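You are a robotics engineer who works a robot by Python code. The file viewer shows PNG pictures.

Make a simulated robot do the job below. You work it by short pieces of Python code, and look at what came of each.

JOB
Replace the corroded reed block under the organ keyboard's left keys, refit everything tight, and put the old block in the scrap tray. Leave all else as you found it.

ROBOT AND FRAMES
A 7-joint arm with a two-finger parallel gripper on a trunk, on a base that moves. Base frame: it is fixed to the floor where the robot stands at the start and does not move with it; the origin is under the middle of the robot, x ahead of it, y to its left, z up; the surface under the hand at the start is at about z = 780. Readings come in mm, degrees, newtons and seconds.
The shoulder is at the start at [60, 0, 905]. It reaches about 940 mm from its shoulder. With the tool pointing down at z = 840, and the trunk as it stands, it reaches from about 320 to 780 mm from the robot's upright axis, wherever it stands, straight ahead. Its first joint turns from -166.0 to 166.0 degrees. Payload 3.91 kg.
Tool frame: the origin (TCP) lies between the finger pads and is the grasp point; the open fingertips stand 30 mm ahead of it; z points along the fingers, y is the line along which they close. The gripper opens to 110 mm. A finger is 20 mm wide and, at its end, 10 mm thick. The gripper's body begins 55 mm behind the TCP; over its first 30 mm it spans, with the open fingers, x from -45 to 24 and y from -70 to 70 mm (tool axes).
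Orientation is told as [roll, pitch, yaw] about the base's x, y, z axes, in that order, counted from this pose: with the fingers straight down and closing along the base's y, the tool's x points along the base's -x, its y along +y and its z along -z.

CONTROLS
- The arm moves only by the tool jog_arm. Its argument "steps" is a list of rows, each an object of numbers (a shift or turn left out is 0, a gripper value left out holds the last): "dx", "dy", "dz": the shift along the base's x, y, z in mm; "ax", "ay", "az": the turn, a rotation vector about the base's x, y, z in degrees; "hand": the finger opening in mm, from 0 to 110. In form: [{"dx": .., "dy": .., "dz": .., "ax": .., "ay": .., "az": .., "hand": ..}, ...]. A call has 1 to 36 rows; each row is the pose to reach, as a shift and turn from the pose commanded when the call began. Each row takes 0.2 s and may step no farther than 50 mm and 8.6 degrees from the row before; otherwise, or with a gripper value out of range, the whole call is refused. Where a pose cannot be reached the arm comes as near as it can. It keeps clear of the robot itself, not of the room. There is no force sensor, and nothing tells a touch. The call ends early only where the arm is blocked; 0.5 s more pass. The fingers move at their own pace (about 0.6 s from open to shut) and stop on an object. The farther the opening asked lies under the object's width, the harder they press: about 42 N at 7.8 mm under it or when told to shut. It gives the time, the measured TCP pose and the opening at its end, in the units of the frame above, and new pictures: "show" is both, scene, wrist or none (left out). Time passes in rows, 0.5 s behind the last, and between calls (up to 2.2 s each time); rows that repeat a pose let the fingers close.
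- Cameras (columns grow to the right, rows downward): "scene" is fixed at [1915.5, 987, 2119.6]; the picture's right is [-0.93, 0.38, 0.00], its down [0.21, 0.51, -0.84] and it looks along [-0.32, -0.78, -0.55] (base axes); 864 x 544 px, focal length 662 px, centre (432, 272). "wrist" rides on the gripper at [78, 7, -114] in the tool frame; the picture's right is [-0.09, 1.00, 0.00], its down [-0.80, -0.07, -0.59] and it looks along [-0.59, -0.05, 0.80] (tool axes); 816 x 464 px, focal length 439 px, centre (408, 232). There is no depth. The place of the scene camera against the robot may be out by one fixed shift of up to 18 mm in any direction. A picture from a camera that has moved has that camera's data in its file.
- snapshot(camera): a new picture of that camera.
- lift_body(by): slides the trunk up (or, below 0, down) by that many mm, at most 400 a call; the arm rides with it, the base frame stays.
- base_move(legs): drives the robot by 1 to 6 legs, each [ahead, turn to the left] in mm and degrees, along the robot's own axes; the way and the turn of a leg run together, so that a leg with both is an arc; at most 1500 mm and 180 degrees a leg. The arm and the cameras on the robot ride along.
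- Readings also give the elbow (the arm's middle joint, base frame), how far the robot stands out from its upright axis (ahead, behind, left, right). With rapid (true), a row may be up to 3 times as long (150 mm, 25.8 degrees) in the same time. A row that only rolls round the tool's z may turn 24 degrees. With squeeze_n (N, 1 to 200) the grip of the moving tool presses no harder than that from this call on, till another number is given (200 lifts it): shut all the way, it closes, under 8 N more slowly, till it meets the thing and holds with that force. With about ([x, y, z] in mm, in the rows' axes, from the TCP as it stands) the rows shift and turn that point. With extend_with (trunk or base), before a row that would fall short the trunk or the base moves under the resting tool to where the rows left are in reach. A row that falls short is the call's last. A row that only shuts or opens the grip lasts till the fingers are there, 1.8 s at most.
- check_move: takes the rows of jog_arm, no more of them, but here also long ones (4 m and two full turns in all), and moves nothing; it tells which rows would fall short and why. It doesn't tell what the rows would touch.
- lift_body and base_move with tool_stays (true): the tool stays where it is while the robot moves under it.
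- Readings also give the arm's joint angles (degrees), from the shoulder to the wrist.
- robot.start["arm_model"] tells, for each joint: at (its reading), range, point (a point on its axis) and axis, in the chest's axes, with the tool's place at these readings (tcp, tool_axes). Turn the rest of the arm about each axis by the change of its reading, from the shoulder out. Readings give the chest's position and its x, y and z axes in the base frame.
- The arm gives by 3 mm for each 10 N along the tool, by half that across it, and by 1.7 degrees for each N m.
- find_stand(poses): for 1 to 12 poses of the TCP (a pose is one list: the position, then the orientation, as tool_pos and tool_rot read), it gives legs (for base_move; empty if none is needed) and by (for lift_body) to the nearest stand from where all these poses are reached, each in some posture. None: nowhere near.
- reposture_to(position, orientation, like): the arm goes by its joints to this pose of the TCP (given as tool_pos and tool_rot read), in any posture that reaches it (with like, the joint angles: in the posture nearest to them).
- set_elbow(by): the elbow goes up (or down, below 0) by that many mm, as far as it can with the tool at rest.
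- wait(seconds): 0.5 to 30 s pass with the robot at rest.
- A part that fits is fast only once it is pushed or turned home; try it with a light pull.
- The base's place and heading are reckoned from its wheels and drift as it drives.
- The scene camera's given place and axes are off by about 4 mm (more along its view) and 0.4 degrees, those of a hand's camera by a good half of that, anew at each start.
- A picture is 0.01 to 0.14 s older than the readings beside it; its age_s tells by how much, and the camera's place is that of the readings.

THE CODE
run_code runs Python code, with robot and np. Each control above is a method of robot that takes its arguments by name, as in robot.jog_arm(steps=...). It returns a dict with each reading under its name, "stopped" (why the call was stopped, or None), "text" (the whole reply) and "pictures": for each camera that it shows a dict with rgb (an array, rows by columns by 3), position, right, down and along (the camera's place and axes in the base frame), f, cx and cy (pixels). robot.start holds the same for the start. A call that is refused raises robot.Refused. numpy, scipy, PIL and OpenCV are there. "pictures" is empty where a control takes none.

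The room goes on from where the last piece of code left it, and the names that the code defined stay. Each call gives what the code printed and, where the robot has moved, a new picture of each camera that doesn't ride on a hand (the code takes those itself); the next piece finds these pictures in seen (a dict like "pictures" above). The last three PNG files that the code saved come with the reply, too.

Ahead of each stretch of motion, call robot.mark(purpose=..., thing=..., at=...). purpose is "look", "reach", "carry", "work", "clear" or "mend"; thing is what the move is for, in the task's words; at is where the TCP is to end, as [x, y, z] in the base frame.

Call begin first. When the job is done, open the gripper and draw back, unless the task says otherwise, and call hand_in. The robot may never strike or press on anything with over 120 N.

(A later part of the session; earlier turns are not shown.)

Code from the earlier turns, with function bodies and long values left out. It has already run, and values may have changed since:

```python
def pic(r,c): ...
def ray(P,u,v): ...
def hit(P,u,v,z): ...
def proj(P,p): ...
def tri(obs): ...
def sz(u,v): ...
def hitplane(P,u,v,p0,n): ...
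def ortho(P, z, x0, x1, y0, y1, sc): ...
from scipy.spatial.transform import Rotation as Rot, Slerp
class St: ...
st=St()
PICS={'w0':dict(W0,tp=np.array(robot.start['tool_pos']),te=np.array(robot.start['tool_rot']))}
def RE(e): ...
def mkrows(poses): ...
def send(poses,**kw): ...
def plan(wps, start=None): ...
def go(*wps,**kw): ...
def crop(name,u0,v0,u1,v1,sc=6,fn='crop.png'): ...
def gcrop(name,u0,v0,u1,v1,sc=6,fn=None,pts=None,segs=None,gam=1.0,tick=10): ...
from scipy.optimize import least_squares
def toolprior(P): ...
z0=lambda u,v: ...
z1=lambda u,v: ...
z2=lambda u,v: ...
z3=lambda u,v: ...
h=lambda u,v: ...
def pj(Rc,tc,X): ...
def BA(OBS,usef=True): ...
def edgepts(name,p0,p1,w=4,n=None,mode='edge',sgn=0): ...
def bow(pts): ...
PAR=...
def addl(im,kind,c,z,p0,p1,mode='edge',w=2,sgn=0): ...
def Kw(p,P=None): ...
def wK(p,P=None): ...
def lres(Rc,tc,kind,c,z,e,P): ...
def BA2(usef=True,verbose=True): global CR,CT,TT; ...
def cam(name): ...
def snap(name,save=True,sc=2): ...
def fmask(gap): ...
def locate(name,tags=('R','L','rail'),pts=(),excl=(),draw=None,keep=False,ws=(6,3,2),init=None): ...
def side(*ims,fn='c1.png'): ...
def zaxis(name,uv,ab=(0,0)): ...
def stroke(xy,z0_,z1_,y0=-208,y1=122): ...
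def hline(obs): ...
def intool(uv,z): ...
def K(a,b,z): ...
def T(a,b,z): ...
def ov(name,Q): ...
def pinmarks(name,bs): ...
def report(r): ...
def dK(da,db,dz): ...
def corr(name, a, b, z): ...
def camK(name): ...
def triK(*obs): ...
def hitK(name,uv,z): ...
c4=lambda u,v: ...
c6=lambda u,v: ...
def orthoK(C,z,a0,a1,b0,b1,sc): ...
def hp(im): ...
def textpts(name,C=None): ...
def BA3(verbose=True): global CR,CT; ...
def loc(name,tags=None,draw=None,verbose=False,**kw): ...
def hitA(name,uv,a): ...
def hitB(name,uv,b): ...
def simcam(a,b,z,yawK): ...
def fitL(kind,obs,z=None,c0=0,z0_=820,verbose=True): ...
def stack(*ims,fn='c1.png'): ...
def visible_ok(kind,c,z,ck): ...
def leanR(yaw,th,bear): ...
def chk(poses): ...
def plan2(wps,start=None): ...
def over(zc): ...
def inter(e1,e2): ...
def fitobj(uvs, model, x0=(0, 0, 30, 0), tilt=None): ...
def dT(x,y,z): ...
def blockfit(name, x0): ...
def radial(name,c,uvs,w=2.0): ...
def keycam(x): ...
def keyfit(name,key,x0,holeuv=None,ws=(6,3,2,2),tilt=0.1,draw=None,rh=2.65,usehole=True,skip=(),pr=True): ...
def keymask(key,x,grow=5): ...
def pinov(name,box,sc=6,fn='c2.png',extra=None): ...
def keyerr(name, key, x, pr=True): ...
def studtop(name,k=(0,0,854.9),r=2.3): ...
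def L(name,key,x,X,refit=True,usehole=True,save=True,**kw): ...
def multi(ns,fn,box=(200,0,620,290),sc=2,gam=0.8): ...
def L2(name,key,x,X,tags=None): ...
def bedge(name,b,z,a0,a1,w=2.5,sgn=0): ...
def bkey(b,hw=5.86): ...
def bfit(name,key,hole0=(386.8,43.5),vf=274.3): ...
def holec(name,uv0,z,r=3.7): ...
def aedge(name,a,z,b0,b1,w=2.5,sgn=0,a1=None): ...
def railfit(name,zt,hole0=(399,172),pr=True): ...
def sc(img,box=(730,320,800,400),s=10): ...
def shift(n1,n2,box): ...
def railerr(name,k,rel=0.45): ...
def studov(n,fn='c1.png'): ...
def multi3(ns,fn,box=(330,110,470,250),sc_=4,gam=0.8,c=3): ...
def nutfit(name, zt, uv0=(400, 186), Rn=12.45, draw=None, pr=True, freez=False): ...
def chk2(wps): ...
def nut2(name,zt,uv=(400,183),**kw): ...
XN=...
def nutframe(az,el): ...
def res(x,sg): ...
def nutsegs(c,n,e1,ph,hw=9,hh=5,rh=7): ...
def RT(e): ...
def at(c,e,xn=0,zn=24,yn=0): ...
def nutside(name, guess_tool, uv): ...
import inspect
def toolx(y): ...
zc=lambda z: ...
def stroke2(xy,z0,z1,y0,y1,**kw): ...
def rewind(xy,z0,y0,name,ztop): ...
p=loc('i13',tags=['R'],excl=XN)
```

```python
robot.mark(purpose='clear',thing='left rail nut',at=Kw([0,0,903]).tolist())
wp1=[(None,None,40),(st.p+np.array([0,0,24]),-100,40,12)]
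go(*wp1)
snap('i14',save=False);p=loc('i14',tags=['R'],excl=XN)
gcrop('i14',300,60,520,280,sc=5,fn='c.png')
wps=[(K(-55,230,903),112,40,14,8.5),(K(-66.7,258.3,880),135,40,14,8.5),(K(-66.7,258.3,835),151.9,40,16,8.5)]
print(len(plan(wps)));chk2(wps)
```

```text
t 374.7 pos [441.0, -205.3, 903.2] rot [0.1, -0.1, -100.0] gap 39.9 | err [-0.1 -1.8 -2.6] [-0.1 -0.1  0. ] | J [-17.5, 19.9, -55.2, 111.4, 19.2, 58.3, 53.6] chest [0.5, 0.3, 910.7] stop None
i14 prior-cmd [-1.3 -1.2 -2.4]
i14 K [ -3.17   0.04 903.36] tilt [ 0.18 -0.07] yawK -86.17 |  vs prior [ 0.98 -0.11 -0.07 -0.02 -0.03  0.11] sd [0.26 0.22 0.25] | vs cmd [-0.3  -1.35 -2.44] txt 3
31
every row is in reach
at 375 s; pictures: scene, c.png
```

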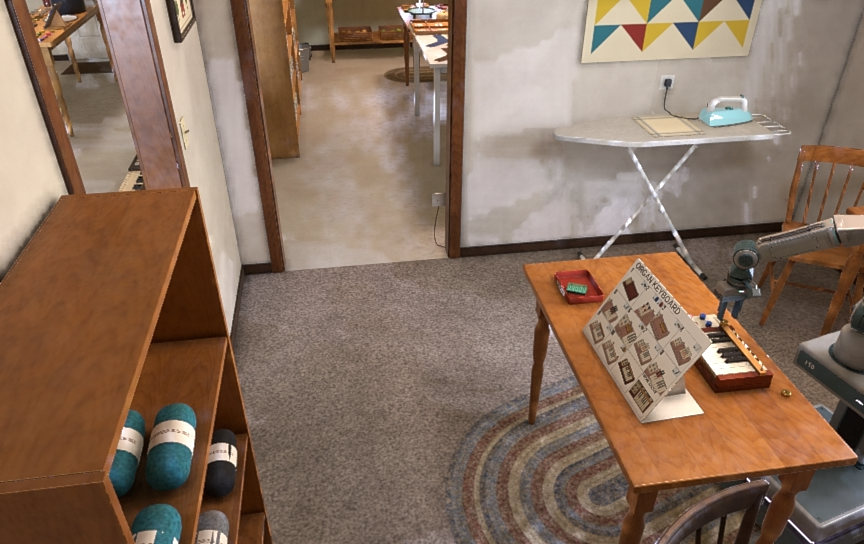

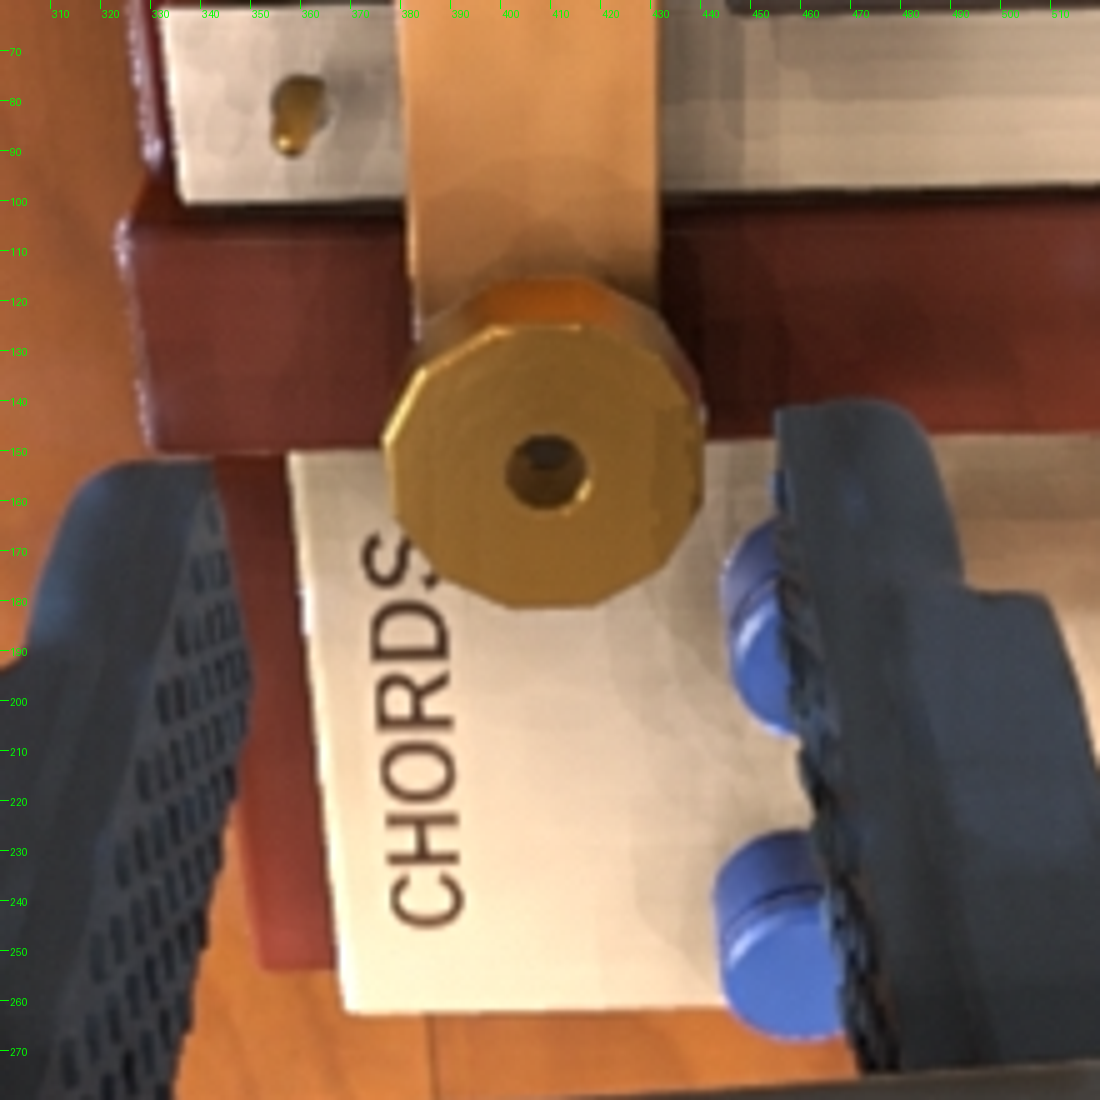

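```python
r=nut2('i14',903.36-859.8,uv=(409,154))
print(r)
robot.mark(purpose='reach',thing='right rail nut',at=Kw([-66.7,258.3,811.3]).tolist())
go(*wps)
snap('i15');p=loc('i15',tags=['R'],excl=XN)
print(toolprior(PICS['i15'])[0])
```

```text
i14 hole [-0.49  3.19] rim [-0.41  3.24] apothem 12.51 flats in tool 2.6 flats at yaw 17.4 mod 30; mad 0.08 gap 39.9
(array([-0.45260064,  3.21898637, 43.56      ]), np.float64(2.622296768925402), np.float64(12.511581089194834))
t 381.9 pos [441.0, 60.7, 833.1] rot [0.2, 0.1, 152.1] gap 39.9 | err [ 1.  -2.4 -4.2] [-0.2  0.   0.2] | J [-17.7, 15.0, -12.3, 123.5, 5.7, 42.4, -150.4] chest [-10.3, 12.4, 911.5] stop None
i15 prior-cmd [ 0.5 -2.2 -4.1]
i15 K [-65.97 258.06 832.91] tilt [0.18 0.12] yawK 165.84 |  vs prior [ 0.88 -0.21 -0.3   0.01  0.    0.02] sd [0.6  1.46 1.43] | vs cmd [ 1.35 -2.41 -4.39] txt 0
[440.4608873   60.89846988 833.20706056]
at 382 s; pictures: scene, i15.png
```

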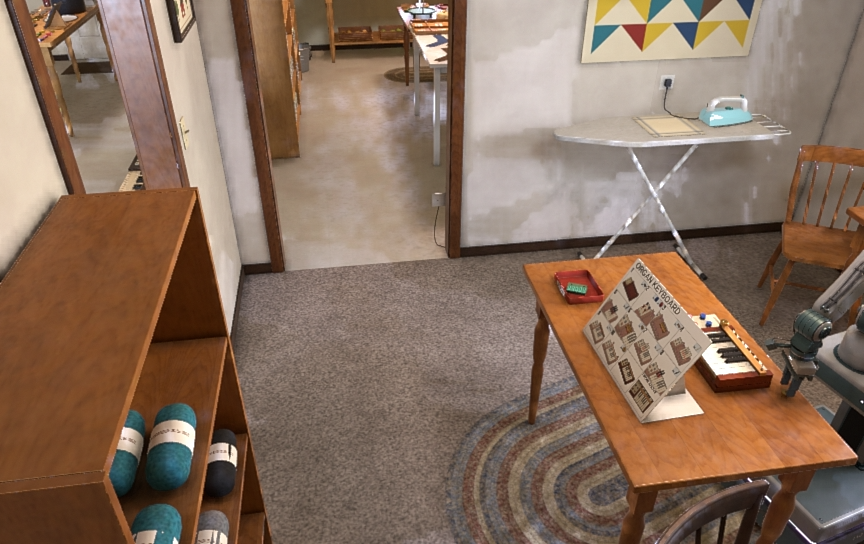

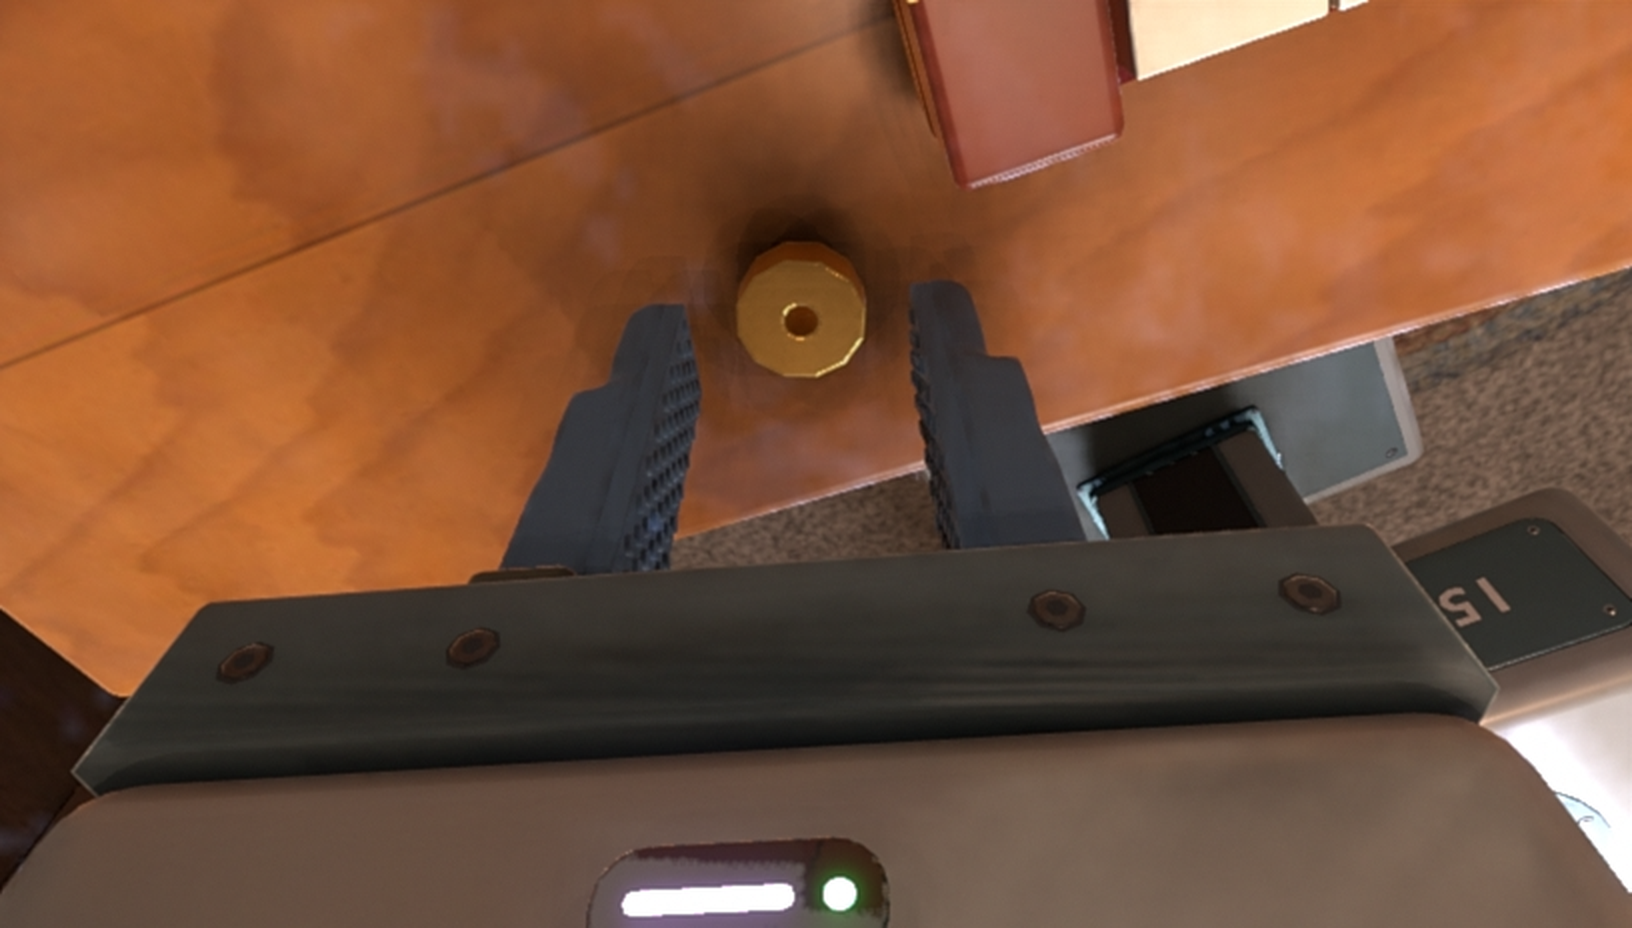

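```python
for z in (39.5,40.7,42): r=nut2('i15',z,uv=(400,161))
print(st.last['text'])
```

```text
i15 hole [-0.87 -0.19] rim [-0.89 -0.21] apothem 12.43 flats in tool 6.8 flats at yaw 25.3 mod 30; mad 0.05 gap 39.9
i15 hole [-1.48 -0.26] rim [-1.5 -0.3] apothem 12.53 flats in tool 6.8 flats at yaw 25.3 mod 30; mad 0.05 gap 39.9
i15 hole [-2.15 -0.36] rim [-2.18 -0.37] apothem 12.64 flats in tool 7.0 flats at yaw 25.1 mod 30; mad 0.05 gap 39.9
time_s: 381.9
tool_pos: [441.0, 60.7, 833.1]
tool_rot: [0.2, 0.1, 152.1]
finger_gap: 39.9
joint angles: [-17.7, 15.0, -12.3, 123.5, 5.7, 42.4, -150.4]
elbow: [189.1, 31.9, 1265.5]
joints allow a turn about the tool's z of: [360.0, -30.0]
trunk travel left (down, up): [-353.0, 257.0]
robot x, y, heading: [1.0, 3.7, 0.3]
stands out: [533.0, 253.0, 261.0, 258.0]
chest position: [-10.3, 12.4, 911.5]
chest axes: [[0.9999, 0.0001, 0.0102], [0.0, 0.9999, -0.0147], [-0.0102, 0.0147, 0.9998]]
at 382 s; pictures: none, as the robot has not moved
```

```python
tgt=st.p+dT(-1.0,-0.2,0)+np.array([0,0,-22])
go((tgt+np.array([0,0,4]),None,36,10),(tgt,None,36,2))
snap('i16',save=False)
for z in (18,19,20): r=nut2('i16',z,uv=(400,185))
print(toolprior(PICS['i16'])[0])
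gcrop('i16',320,110,500,280,sc=6,fn='c.png')
```

```text
t 383.0 pos [438.5, 63.3, 812.7] rot [0.2, 0.2, 152.1] gap 35.4 | err [-0.7 -0.4 -2.6] [-0.3 -0.1  0.2] | J [-17.1, 17.1, -11.4, 124.9, 6.3, 38.9, -150.8] chest [-10.3, 12.5, 911.5] stop None
i16 prior-cmd [-0.8 -0.9 -3.7]
i16 hole [1.49 0.38] rim [1.41 0.36] apothem 12.28 flats in tool 6.8 flats at yaw 25.3 mod 30; mad 0.06 gap 35.4
i16 hole [0.91 0.27] rim [0.83 0.3 ] apothem 12.37 flats in tool 6.9 flats at yaw 25.2 mod 30; mad 0.05 gap 35.4
i16 hole [0.34 0.21] rim [0.25 0.23] apothem 12.46 flats in tool 7.0 flats at yaw 25.1 mod 30; mad 0.05 gap 35.4
[438.39050438  62.81133833 811.61921789]
at 383 s; pictures: scene, c.png
```

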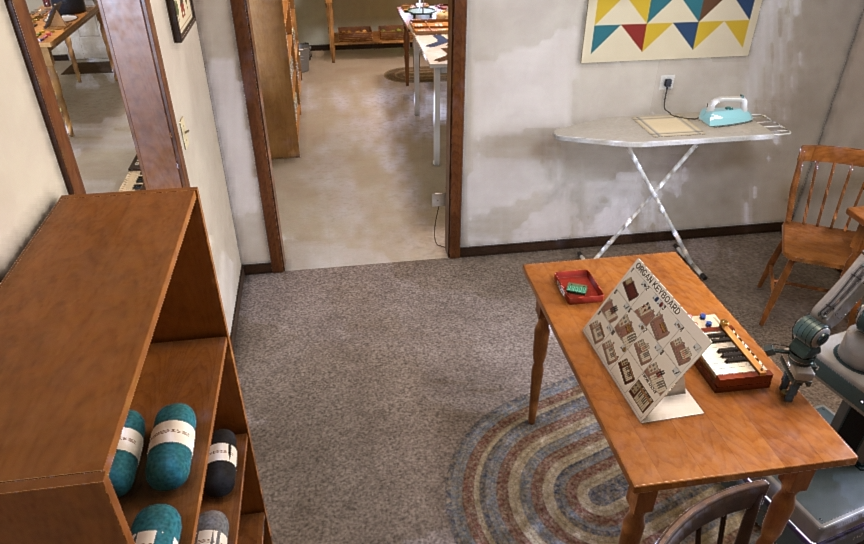

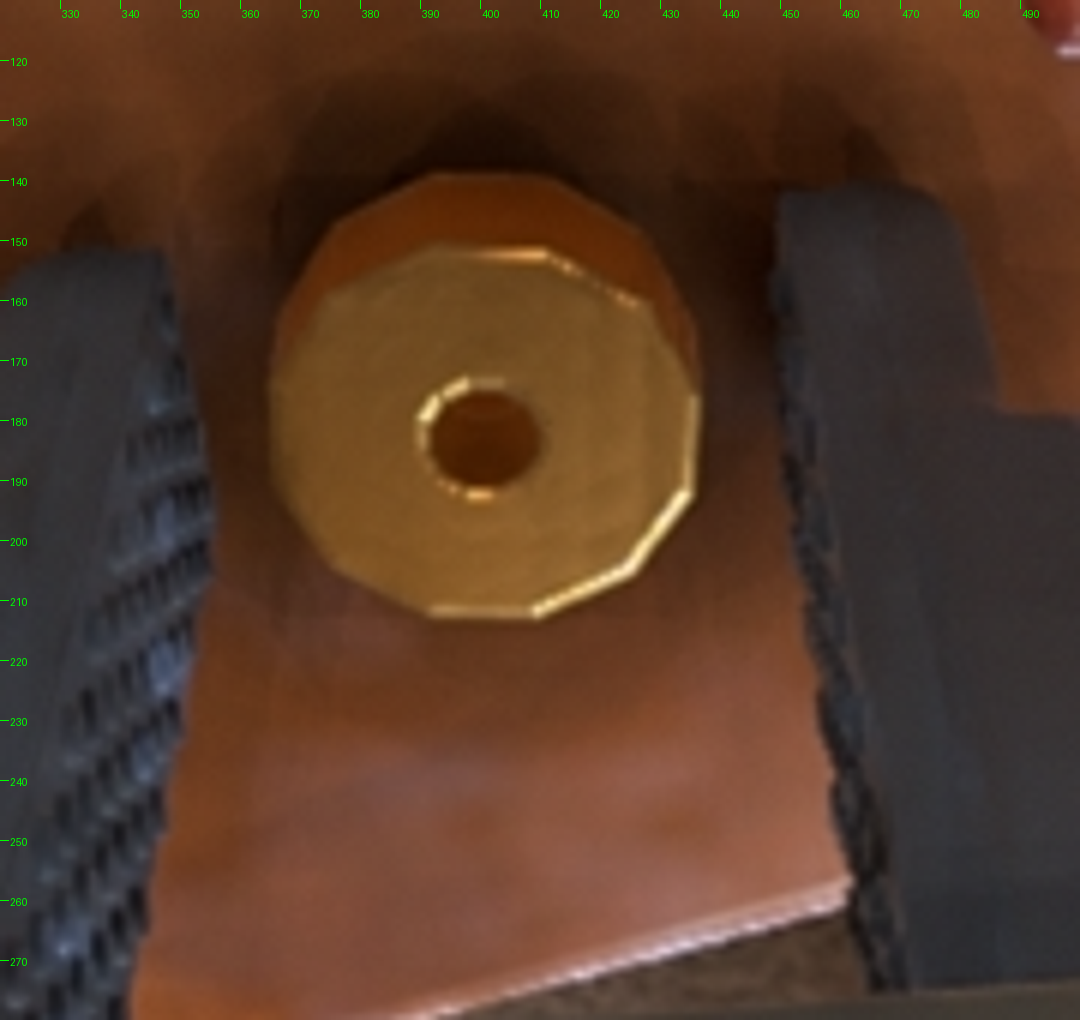

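```python
go((st.p+np.array([0,0,-1.1]),None,32),(None,None,0),(None,None,0),squeeze_n=18)
snap('i17',save=False);r=nut2('i17',19,uv=(400,185))
robot.mark(purpose='carry',thing='right rail nut onto its stud',at=Kw([0,212.8,884]).tolist())
go((st.p+np.array([0,0,9]),None,0,3))
snap('i18',save=False);r=nut2('i18',19,uv=(400,185));print(shift('i17','i18',(372,160,428,210)))
gcrop('i18',320,110,500,280,sc=6,fn='c.png')
```

```text
t 384.3 pos [441.8, 61.6, 812.2] rot [0.2, 0.2, 152.1] gap 23.3 | err [ 2.6 -2.1 -2. ] [-0.3 -0.1  0.2] | J [-17.0, 17.3, -11.4, 124.8, 6.3, 38.8, -150.8] chest [-10.2, 12.5, 911.5] stop None
i17 prior-cmd [ 1.7 -2.2 -2.3]
i17 hole [-0.43  0.03] rim [-0.51  0.07] apothem 12.47 flats in tool 6.4 flats at yaw 25.7 mod 30; mad 0.05 gap 23.3
t 385.3 pos [440.2, 61.6, 820.4] rot [0.2, 0.2, 152.1] gap 23.3 | err [ 1.  -2.1 -2.8] [-0.3 -0.1  0.2] | J [-17.2, 16.2, -11.6, 124.3, 5.8, 40.3, -150.4] chest [-10.3, 12.5, 911.5] stop None
i18 prior-cmd [ 0.6 -1.7 -2.7]
i18 hole [-0.43  0.05] rim [-0.55  0.11] apothem 12.43 flats in tool 6.7 flats at yaw 25.4 mod 30; mad 0.06 gap 23.3
[ 0.01 -0.01]
at 385 s; pictures: scene, c.png
```

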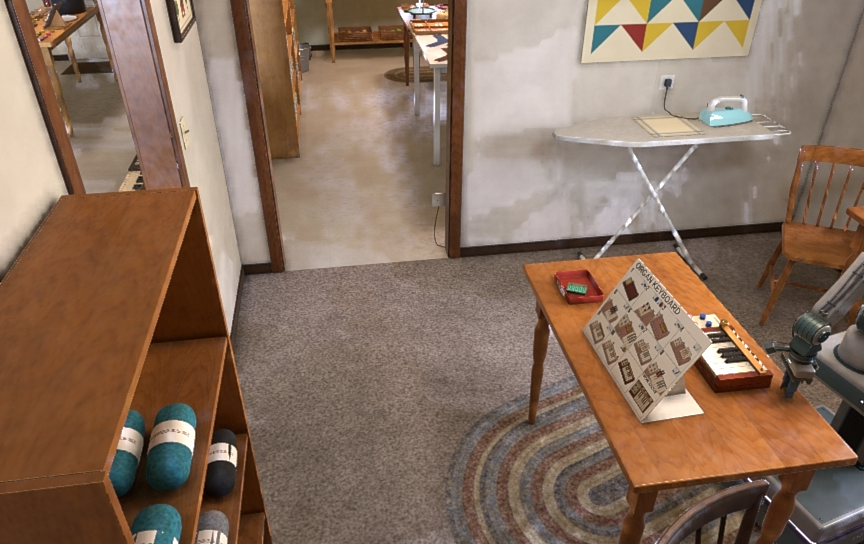

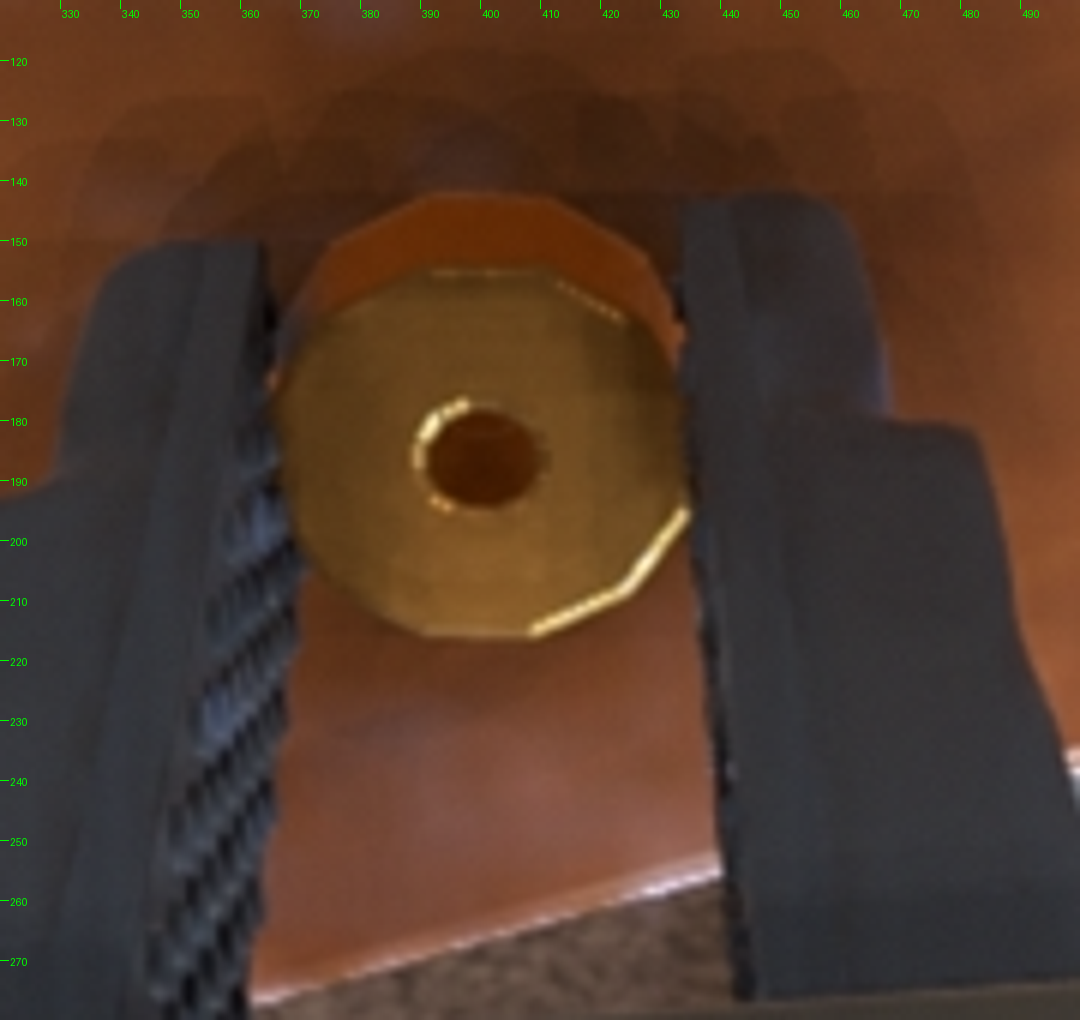

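```python
go((K(-66,258,835),None,0,8),(K(-62,254,875),None,0,14),(K(-45,238,893),None,0,14),(K(-24,219,894),None,0,12))
snap('i19');p=loc('i19',tags=['R'],excl=XN,verbose=True);r=nut2('i19',19,uv=(400,185));print(shift('i17','i19',(372,160,428,210)))
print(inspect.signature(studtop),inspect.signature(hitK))
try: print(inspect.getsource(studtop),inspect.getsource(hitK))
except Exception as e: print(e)
```

```text
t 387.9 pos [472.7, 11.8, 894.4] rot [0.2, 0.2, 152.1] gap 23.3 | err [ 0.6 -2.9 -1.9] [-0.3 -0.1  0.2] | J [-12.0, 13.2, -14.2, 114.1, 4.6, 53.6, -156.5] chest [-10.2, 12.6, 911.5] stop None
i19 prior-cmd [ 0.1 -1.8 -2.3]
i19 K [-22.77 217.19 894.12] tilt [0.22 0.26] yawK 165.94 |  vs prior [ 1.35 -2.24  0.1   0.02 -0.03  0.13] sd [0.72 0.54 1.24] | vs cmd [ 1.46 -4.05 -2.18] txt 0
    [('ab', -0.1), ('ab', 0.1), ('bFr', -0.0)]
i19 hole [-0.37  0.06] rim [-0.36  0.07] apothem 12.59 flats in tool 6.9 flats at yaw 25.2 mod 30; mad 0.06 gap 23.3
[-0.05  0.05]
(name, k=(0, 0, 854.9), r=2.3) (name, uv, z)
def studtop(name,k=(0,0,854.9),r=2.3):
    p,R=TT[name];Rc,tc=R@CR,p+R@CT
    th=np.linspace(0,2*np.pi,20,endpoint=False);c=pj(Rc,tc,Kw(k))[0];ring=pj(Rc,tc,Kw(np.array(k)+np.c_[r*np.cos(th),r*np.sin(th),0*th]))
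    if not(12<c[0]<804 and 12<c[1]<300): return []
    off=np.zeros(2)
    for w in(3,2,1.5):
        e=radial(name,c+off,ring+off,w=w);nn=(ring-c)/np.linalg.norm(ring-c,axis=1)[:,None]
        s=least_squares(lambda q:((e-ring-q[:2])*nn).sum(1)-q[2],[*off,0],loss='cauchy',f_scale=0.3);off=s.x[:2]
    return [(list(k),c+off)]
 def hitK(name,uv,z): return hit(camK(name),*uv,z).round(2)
at 388 s; pictures: scene, i19.png
```

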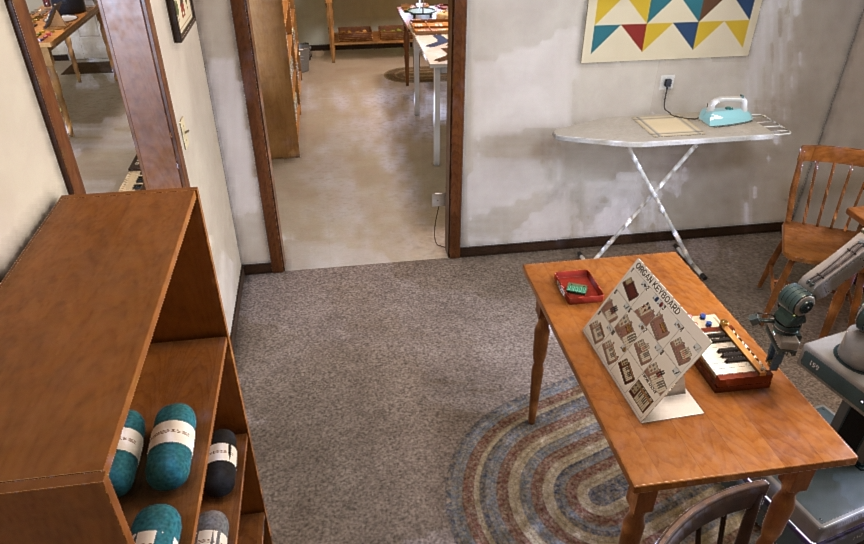

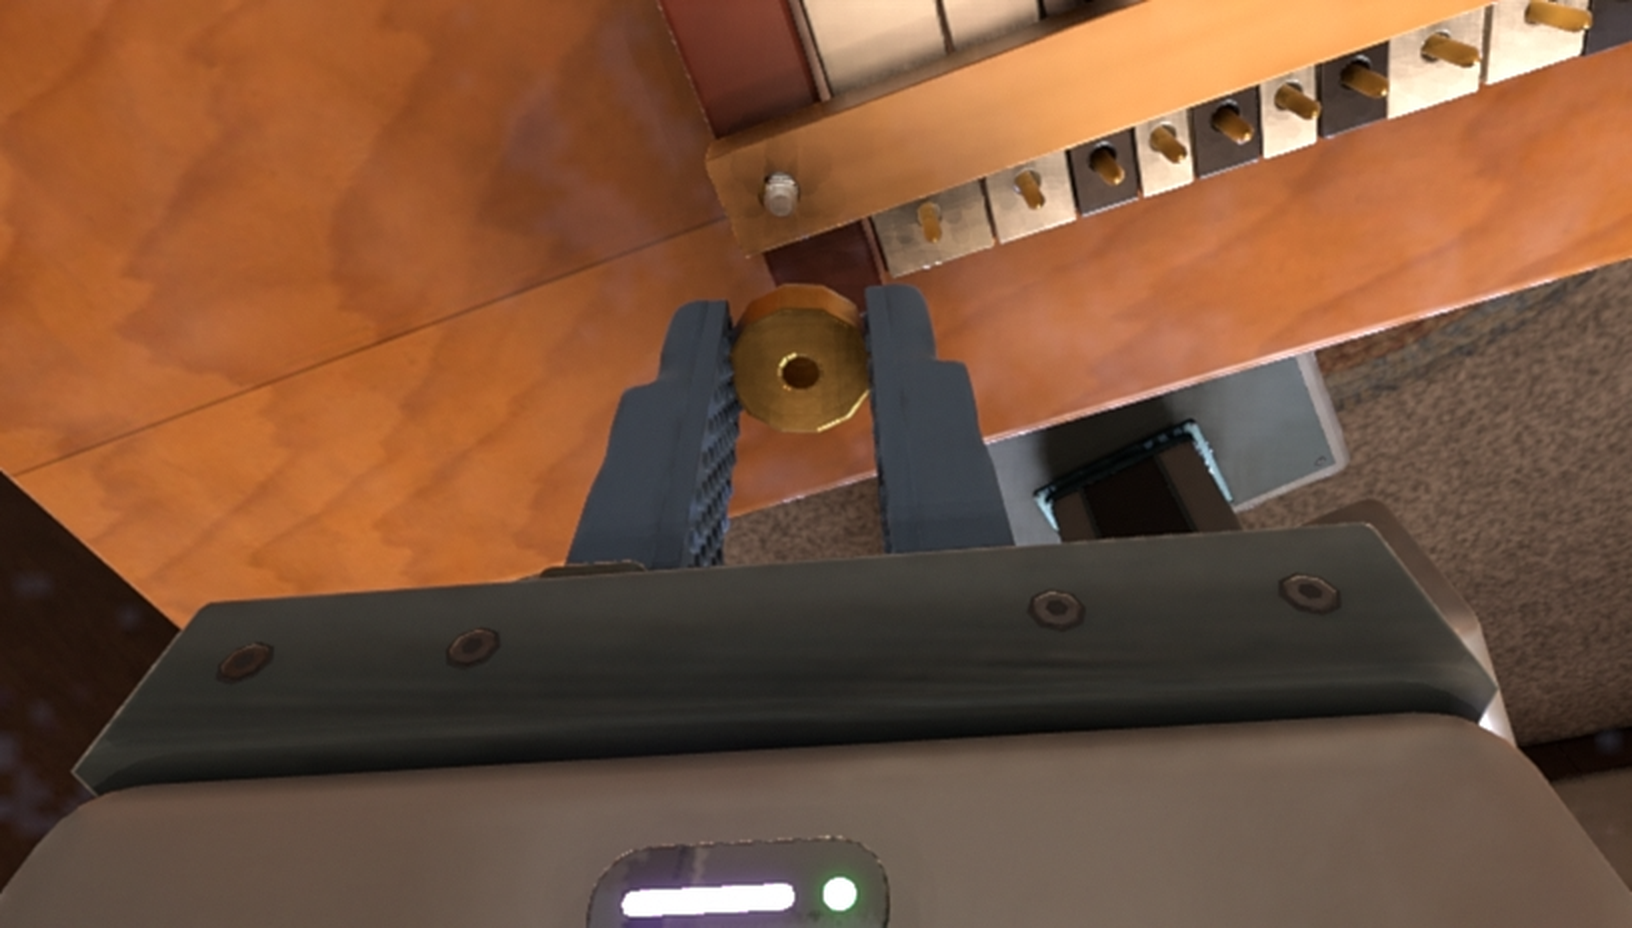

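```python
for tags in (['R'],['R','rail'],['R','ci','rail']):
    try:
        p=loc('i19',tags=tags,excl=XN,verbose=True,draw='d.png')
        s=studtop('i19',k=(0,212.8,854.9));print(s,hitK('i19',s[0][1],854.9))
    except Exception as e: print(e)
gcrop('i19',340,50,460,150,sc=9,fn='c.png',pts=[s[0][1]])
```

```text
i19 K [-22.77 217.19 894.12] tilt [0.22 0.26] yawK 165.94 |  vs prior [ 1.35 -2.24  0.1   0.02 -0.03  0.13] sd [0.72 0.54 1.24] | vs cmd [ 1.46 -4.05 -2.18] txt 0
    [('ab', -0.1), ('ab', 0.1), ('bFr', -0.0)]
[([0, 212.8, 854.9], array([390.32836081, 102.93663776]))] [ -0.49 213.03 854.9 ]
i19 K [-22.34 217.58 894.84] tilt [0.24 0.22] yawK 165.93 |  vs prior [ 1.86 -1.97  0.82  0.02  0.01  0.12] sd [0.64 0.51 1.14] | vs cmd [ 1.97 -3.78 -1.46] txt 0
    [('arb', -1.4), ('ab', -0.0), ('ab', 0.2), ('bFr', -0.1)]
[([0, 212.8, 854.9], array([390.14925578, 100.15175764]))] [  0.65 213.21 854.9 ]
i19 K [-22.34 217.58 894.84] tilt [0.24 0.22] yawK 165.93 |  vs prior [ 1.86 -1.97  0.82  0.02  0.01  0.12] sd [0.64 0.51 1.14] | vs cmd [ 1.97 -3.78 -1.46] txt 0
    [('arb', -1.4), ('ab', -0.0), ('ab', 0.2), ('bFr', -0.1)]
[([0, 212.8, 854.9], array([390.14925578, 100.15175764]))] [  0.65 213.21 854.9 ]
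at 388 s; pictures: d.png, c.png
```

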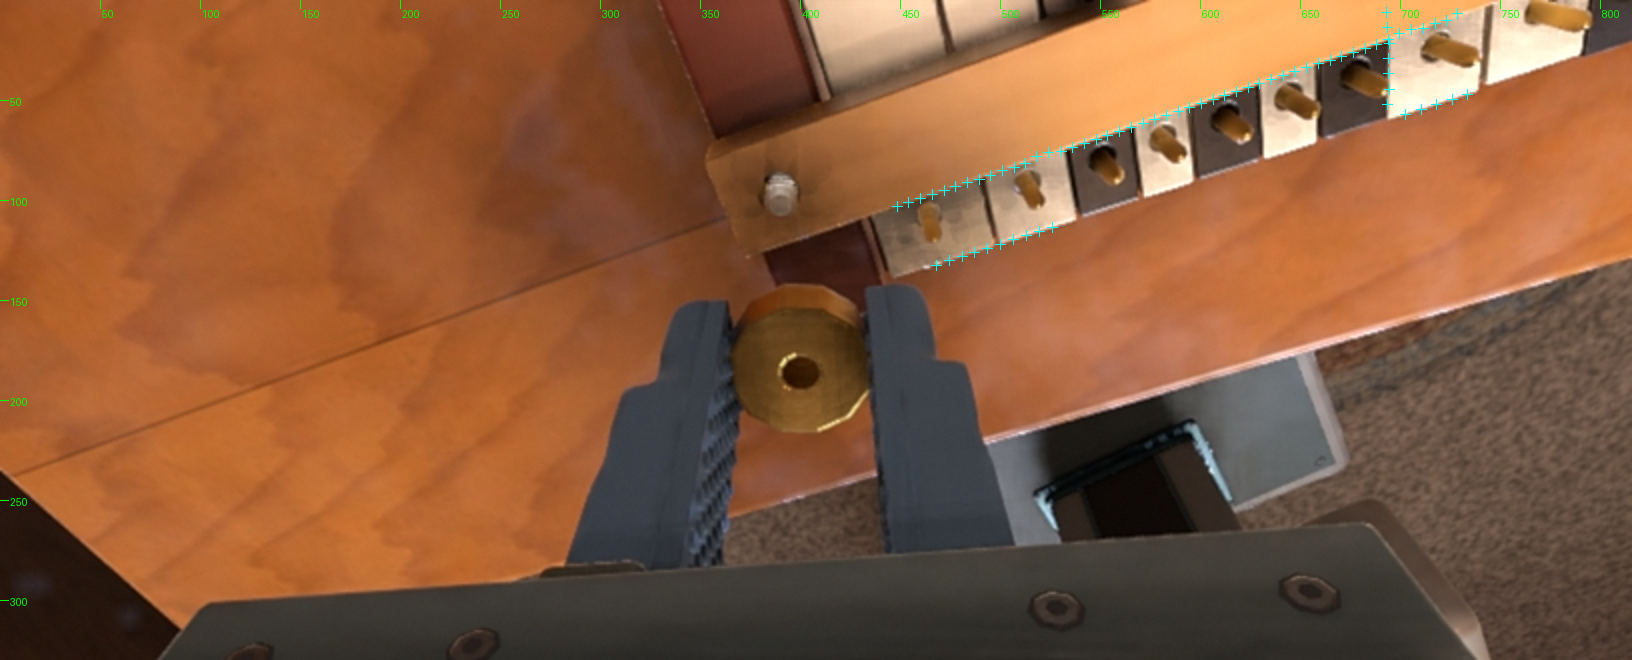

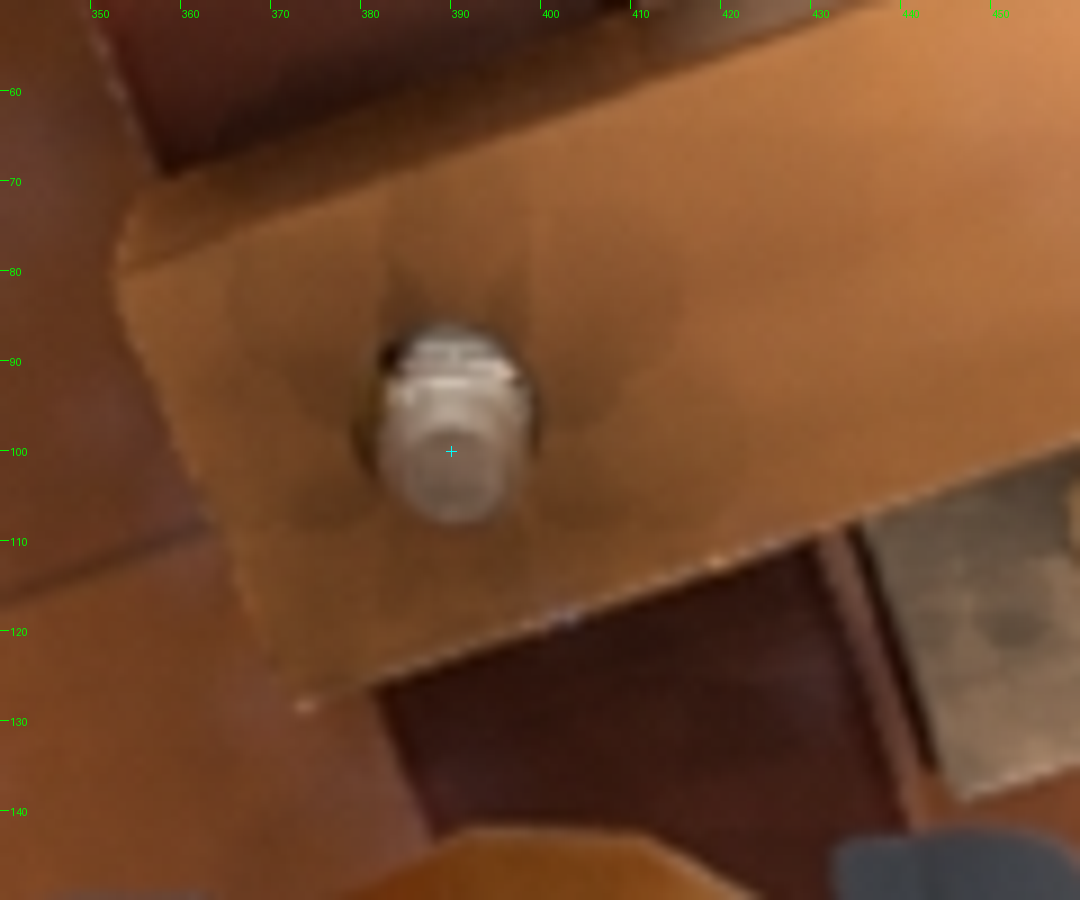

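```python
tgt=st.p+dK(22.8,-4.2,-2.5)
go((tgt+dK(-2,0.4,1.5),None,0,11),(tgt,None,0,1.3))
snap('i20');p=loc('i20',tags=['R'],excl=XN,verbose=True,draw='d.png');print(shift('i17','i20',(372,160,428,210)))
loc('i20',tags=['R','rail'],excl=XN,verbose=True)
```

```text
t 388.9 pos [495.0, 3.6, 890.6] rot [0.2, 0.2, 152.1] gap 23.3 | err [ 1.8 -1.6 -3.2] [-0.3 -0.1  0.2] | J [-10.4, 16.5, -14.0, 110.2, 5.5, 54.4, -158.2] chest [-10.1, 12.4, 911.5] stop None
i20 prior-cmd [ 1.9 -1.4 -3.3]
i20 K [ -0.21 214.74 888.92] tilt [0.19 0.2 ] yawK 165.9 |  vs prior [-0.25 -0.84 -1.56  0.08 -0.02  0.09] sd [0.37 0.15 0.5 ] | vs cmd [ 1.65 -2.29 -4.88] txt 0
    [('g7', -0.0), ('ab', -0.1), ('ab', 0.1), ('bFr', 0.2)]
[-0.02  0.03]
i20 K [  1.64 214.92 891.91] tilt [0.26 0.21] yawK 165.96 |  vs prior [ 1.58 -1.11  1.43  0.02  0.01  0.14] sd [0.36 0.16 0.51] | vs cmd [ 3.48 -2.55 -1.89] txt 0
    [('g7', 0.0), ('arb', -1.1), ('ab', -0.0), ('ab', 0.1), ('bFr', -0.2)]
at 389 s; pictures: scene, i20.png, d.png
```

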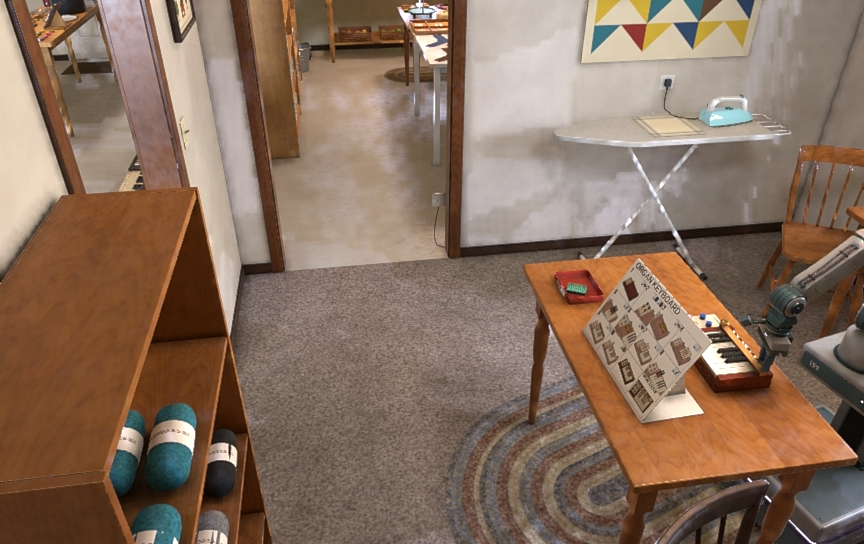

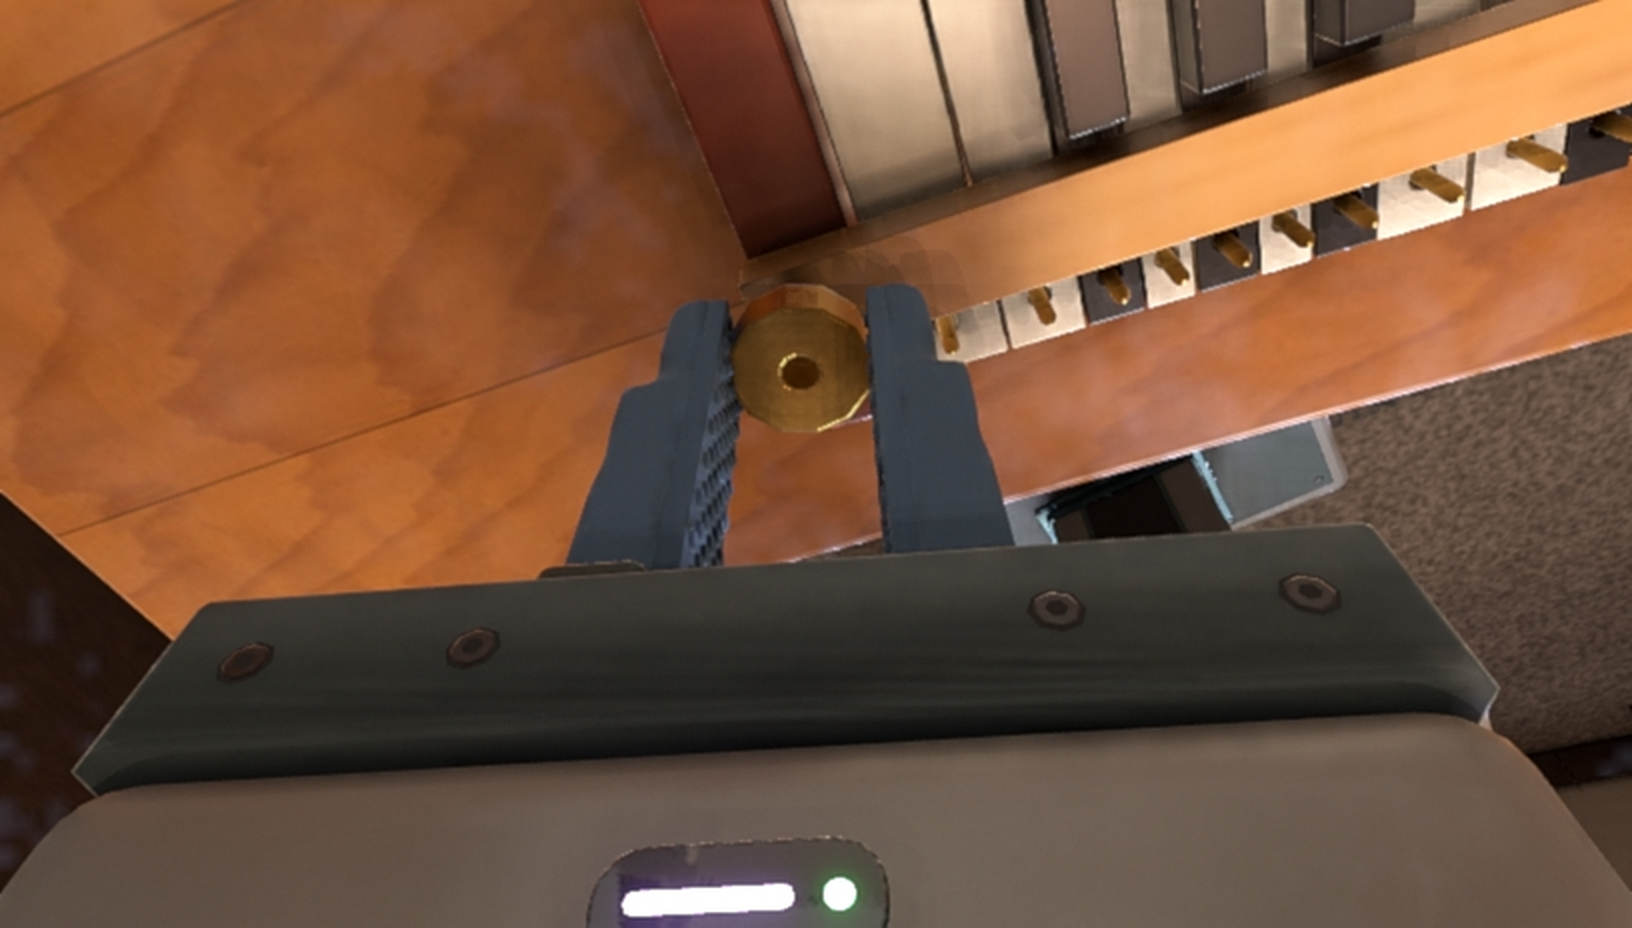

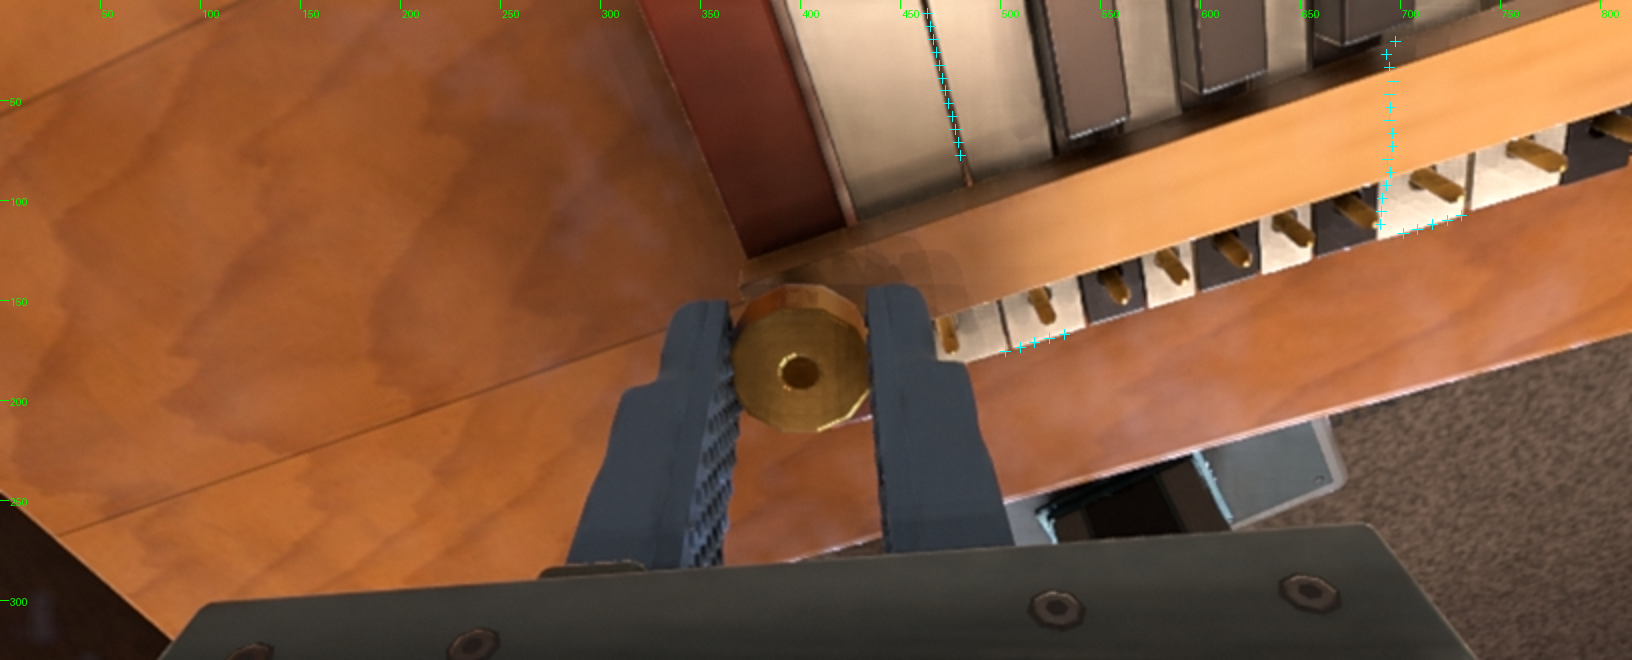

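```python
print({k:round(float(v),2) for k,v in PAR.items()})
from scipy.ndimage import map_coordinates, gaussian_filter
loc('i19',tags=['R'],excl=XN)
def hp(name):
    g=np.log(PICS[name]['rgb'].astype(float).sum(2)+30);return gaussian_filter(g,0.9)-gaussian_filter(g,4)
def grid(a0,a1,b0,b1,z,s=0.5):
    A,B=np.meshgrid(np.arange(a0,a1,s),np.arange(b0,b1,s));return np.c_[A.ravel(),B.ravel(),np.full(A.size,z)]
def relpose(n1,n2,d0,sets,rot=True,ret=False):
    p,R=TT[n1];I1,I2=hp(n1),hp(n2);P=[];W=[];V=[]
    def ok(uv): return (uv[:,0]>6)&(uv[:,0]<810)&(uv[:,1]>6)&(uv[:,1]<262)&~((uv[:,0]>275)&(uv[:,0]<510)&(uv[:,1]>132))
    for X in sets:
        Xw=Kw(X);u1=pj(R@CR,p+R@CT,Xw);u2=pj(R@CR,p+dK(*d0)+R@CT,Xw);m=ok(u1)&ok(u2)
        v=map_coordinates(I1,[u1[m,1]-.5,u1[m,0]-.5],order=1);P.append(Xw[m]);V.append(v);W.append(1/(v.std()*np.sqrt(m.sum())))
    def res(q):
        R2=Rot.from_rotvec(np.radians(q[3:])).as_matrix()@R;p2=p+dK(*q[:3]);o=[]
        for X,v,w in zip(P,V,W):
            u=pj(R2@CR,p2+R2@CT,X);s=map_coordinates(I2,[u[:,1]-.5,u[:,0]-.5],order=1);o.append((s*v.std()/s.std()-v)*w)
        return np.concatenate(o+[q[3:]*(0.5 if rot else 20)])
    s=least_squares(res,[*d0,0,0,0],diff_step=None,x_scale=1,jac=lambda q:np.stack([(res(q+0.05*e)-res(q-0.05*e))/0.1 for e in np.eye(6)],1))
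    r=res(s.x);i=0;cs=[]
    for v in V: cs.append(round(float(np.sum(r[i:i+len(v)]**2)),2));i+=len(v)
    print(n2,'delta',s.x.round(2),'K',(wK(p)+s.x[:3]).round(2),'costs',cs,[len(v) for v in V]);return s.x
```

```text
{'ox': 443.88, 'oy': -205.66, 'psi': -13.79, 'zn': 859.79, 'zw': 832.28, 'zc': 833.5, 'zr': 846.5, 'zp': 817.8, 'zb': 803.58, 'zk': 842.75, 'zpin': 842.12, 'zt': 778.9, 'af': 126.56, 'ab': -31.04, 'arf': 9.88, 'arb': -10.02, 'apf': 98.64, 'apb': -25.74, 'abf': 133.06, 'abb': -35.0, 'acf': 127.85, 'acb': -35.0, 'apin': -19.98, 'bco': -10.71, 'bci': 10.9, 'bpl': -91.97, 'bbl': -94.0, 'bC0': 12.86, 'zero': 0.0, 'zbb': 832.58, 'zrb': 831.84, 'abl': 26.64, 'ard': 75.0, 'bb1': -74.56, 'bb2': -34.63, 'ared': 74.67, 'bn2': 212.8, 'g1': 35.93, 'g2': 59.42, 'g3': 82.88, 'g4': 106.36, 'g5': 129.87, 'g6': 153.35, 'g7': 176.86, 'bC8': 199.93, 'p0': 20.94, 'p1': 35.7, 'p3': 59.57, 'p4': 74.32, 'aseam': -21.0, 'ta': -9.49, 'tb0': -71.43, 'tb1': -52.53, 'tb2': -34.1, 'ztx': 818.93, 'akf': 69.61, 'kF': 111.86, 'kG': 135.36, 'kA': 158.84, 'bcr': 223.5, 'zst': 854.9, 'bFl': 83.4, 'bFr': 99.45, 'zci': 833.8, 'afb': -3.15, 'zf': 818.3, 'aff1': 99.85, 'aff2': 122.55, 'bCh': 35.24, 'bCt': 28.95, 'bFh': 83.75}
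i19 K [-22.77 217.19 894.12] tilt [0.22 0.26] yawK 165.94 |  vs prior [ 1.35 -2.24  0.1   0.02 -0.03  0.13] sd [0.72 0.54 1.24] | vs cmd [ 1.46 -4.05 -2.18] txt 0
at 389 s; pictures: none, as the robot has not moved
```

```python
sets=[grid(-33,-26.5,95,203,832.3),grid(14,32,160,203,832.3),grid(14,32,200,226,833.6),grid(-60,40,265,380,778.9,1.0)]
d=relpose('i19','i20',(23.5,-2.5,-3.6),sets)
d=relpose('i19','i20',(23.5,-2.5,-3.6),sets,rot=False)
print(wK(toolprior(PICS['i20'])[0])-wK(toolprior(PICS['i19'])[0]))
```

```text
i20 delta [23.16 -2.65 -3.39 -0.05 -0.2   0.09] K [  0.39 214.55 890.73] costs [0.25, 0.59, 0.55, 0.13] [2068, 748, 1561, 8903]
i20 delta [23.48 -2.63 -3.4   0.   -0.    0.  ] K [  0.71 214.57 890.71] costs [0.26, 0.6, 0.56, 0.12] [2068, 748, 1561, 8903]
[24.45293117 -3.42886525 -3.54239242]
at 389 s; pictures: none, as the robot has not moved
```

```python
go((st.p+dK(-0.35,-1.3,-1.0),None,0,0.7))
snap('i21',save=False);print(shift('i17','i21',(372,160,428,210)))
d=relpose('i19','i21',(23,-4,-4.4),sets)
d=relpose('i19','i21',(23,-4,-4.4),sets,rot=False)
```

```text
t 389.8 pos [492.6, 2.4, 889.9] rot [0.2, 0.2, 152.1] gap 23.3 | err [ 0.  -1.7 -2.9] [-0.3 -0.1  0.2] | J [-10.4, 16.2, -14.0, 110.6, 5.4, 54.2, -158.3] chest [-10.3, 12.4, 911.5] stop None
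i21 prior-cmd [ 0.5 -1.2 -2.7]
[0.03 0.02]
i21 delta [21.4  -3.86 -3.9  -0.03 -0.12  0.09] K [ -1.37 213.33 890.22] costs [0.23, 0.66, 0.56, 0.12] [2030, 748, 1561, 9024]
i21 delta [21.56 -3.84 -3.92  0.    0.    0.  ] K [ -1.21 213.35 890.2 ] costs [0.25, 0.67, 0.57, 0.13] [2030, 748, 1561, 9024]
at 390 s; pictures: scene
```

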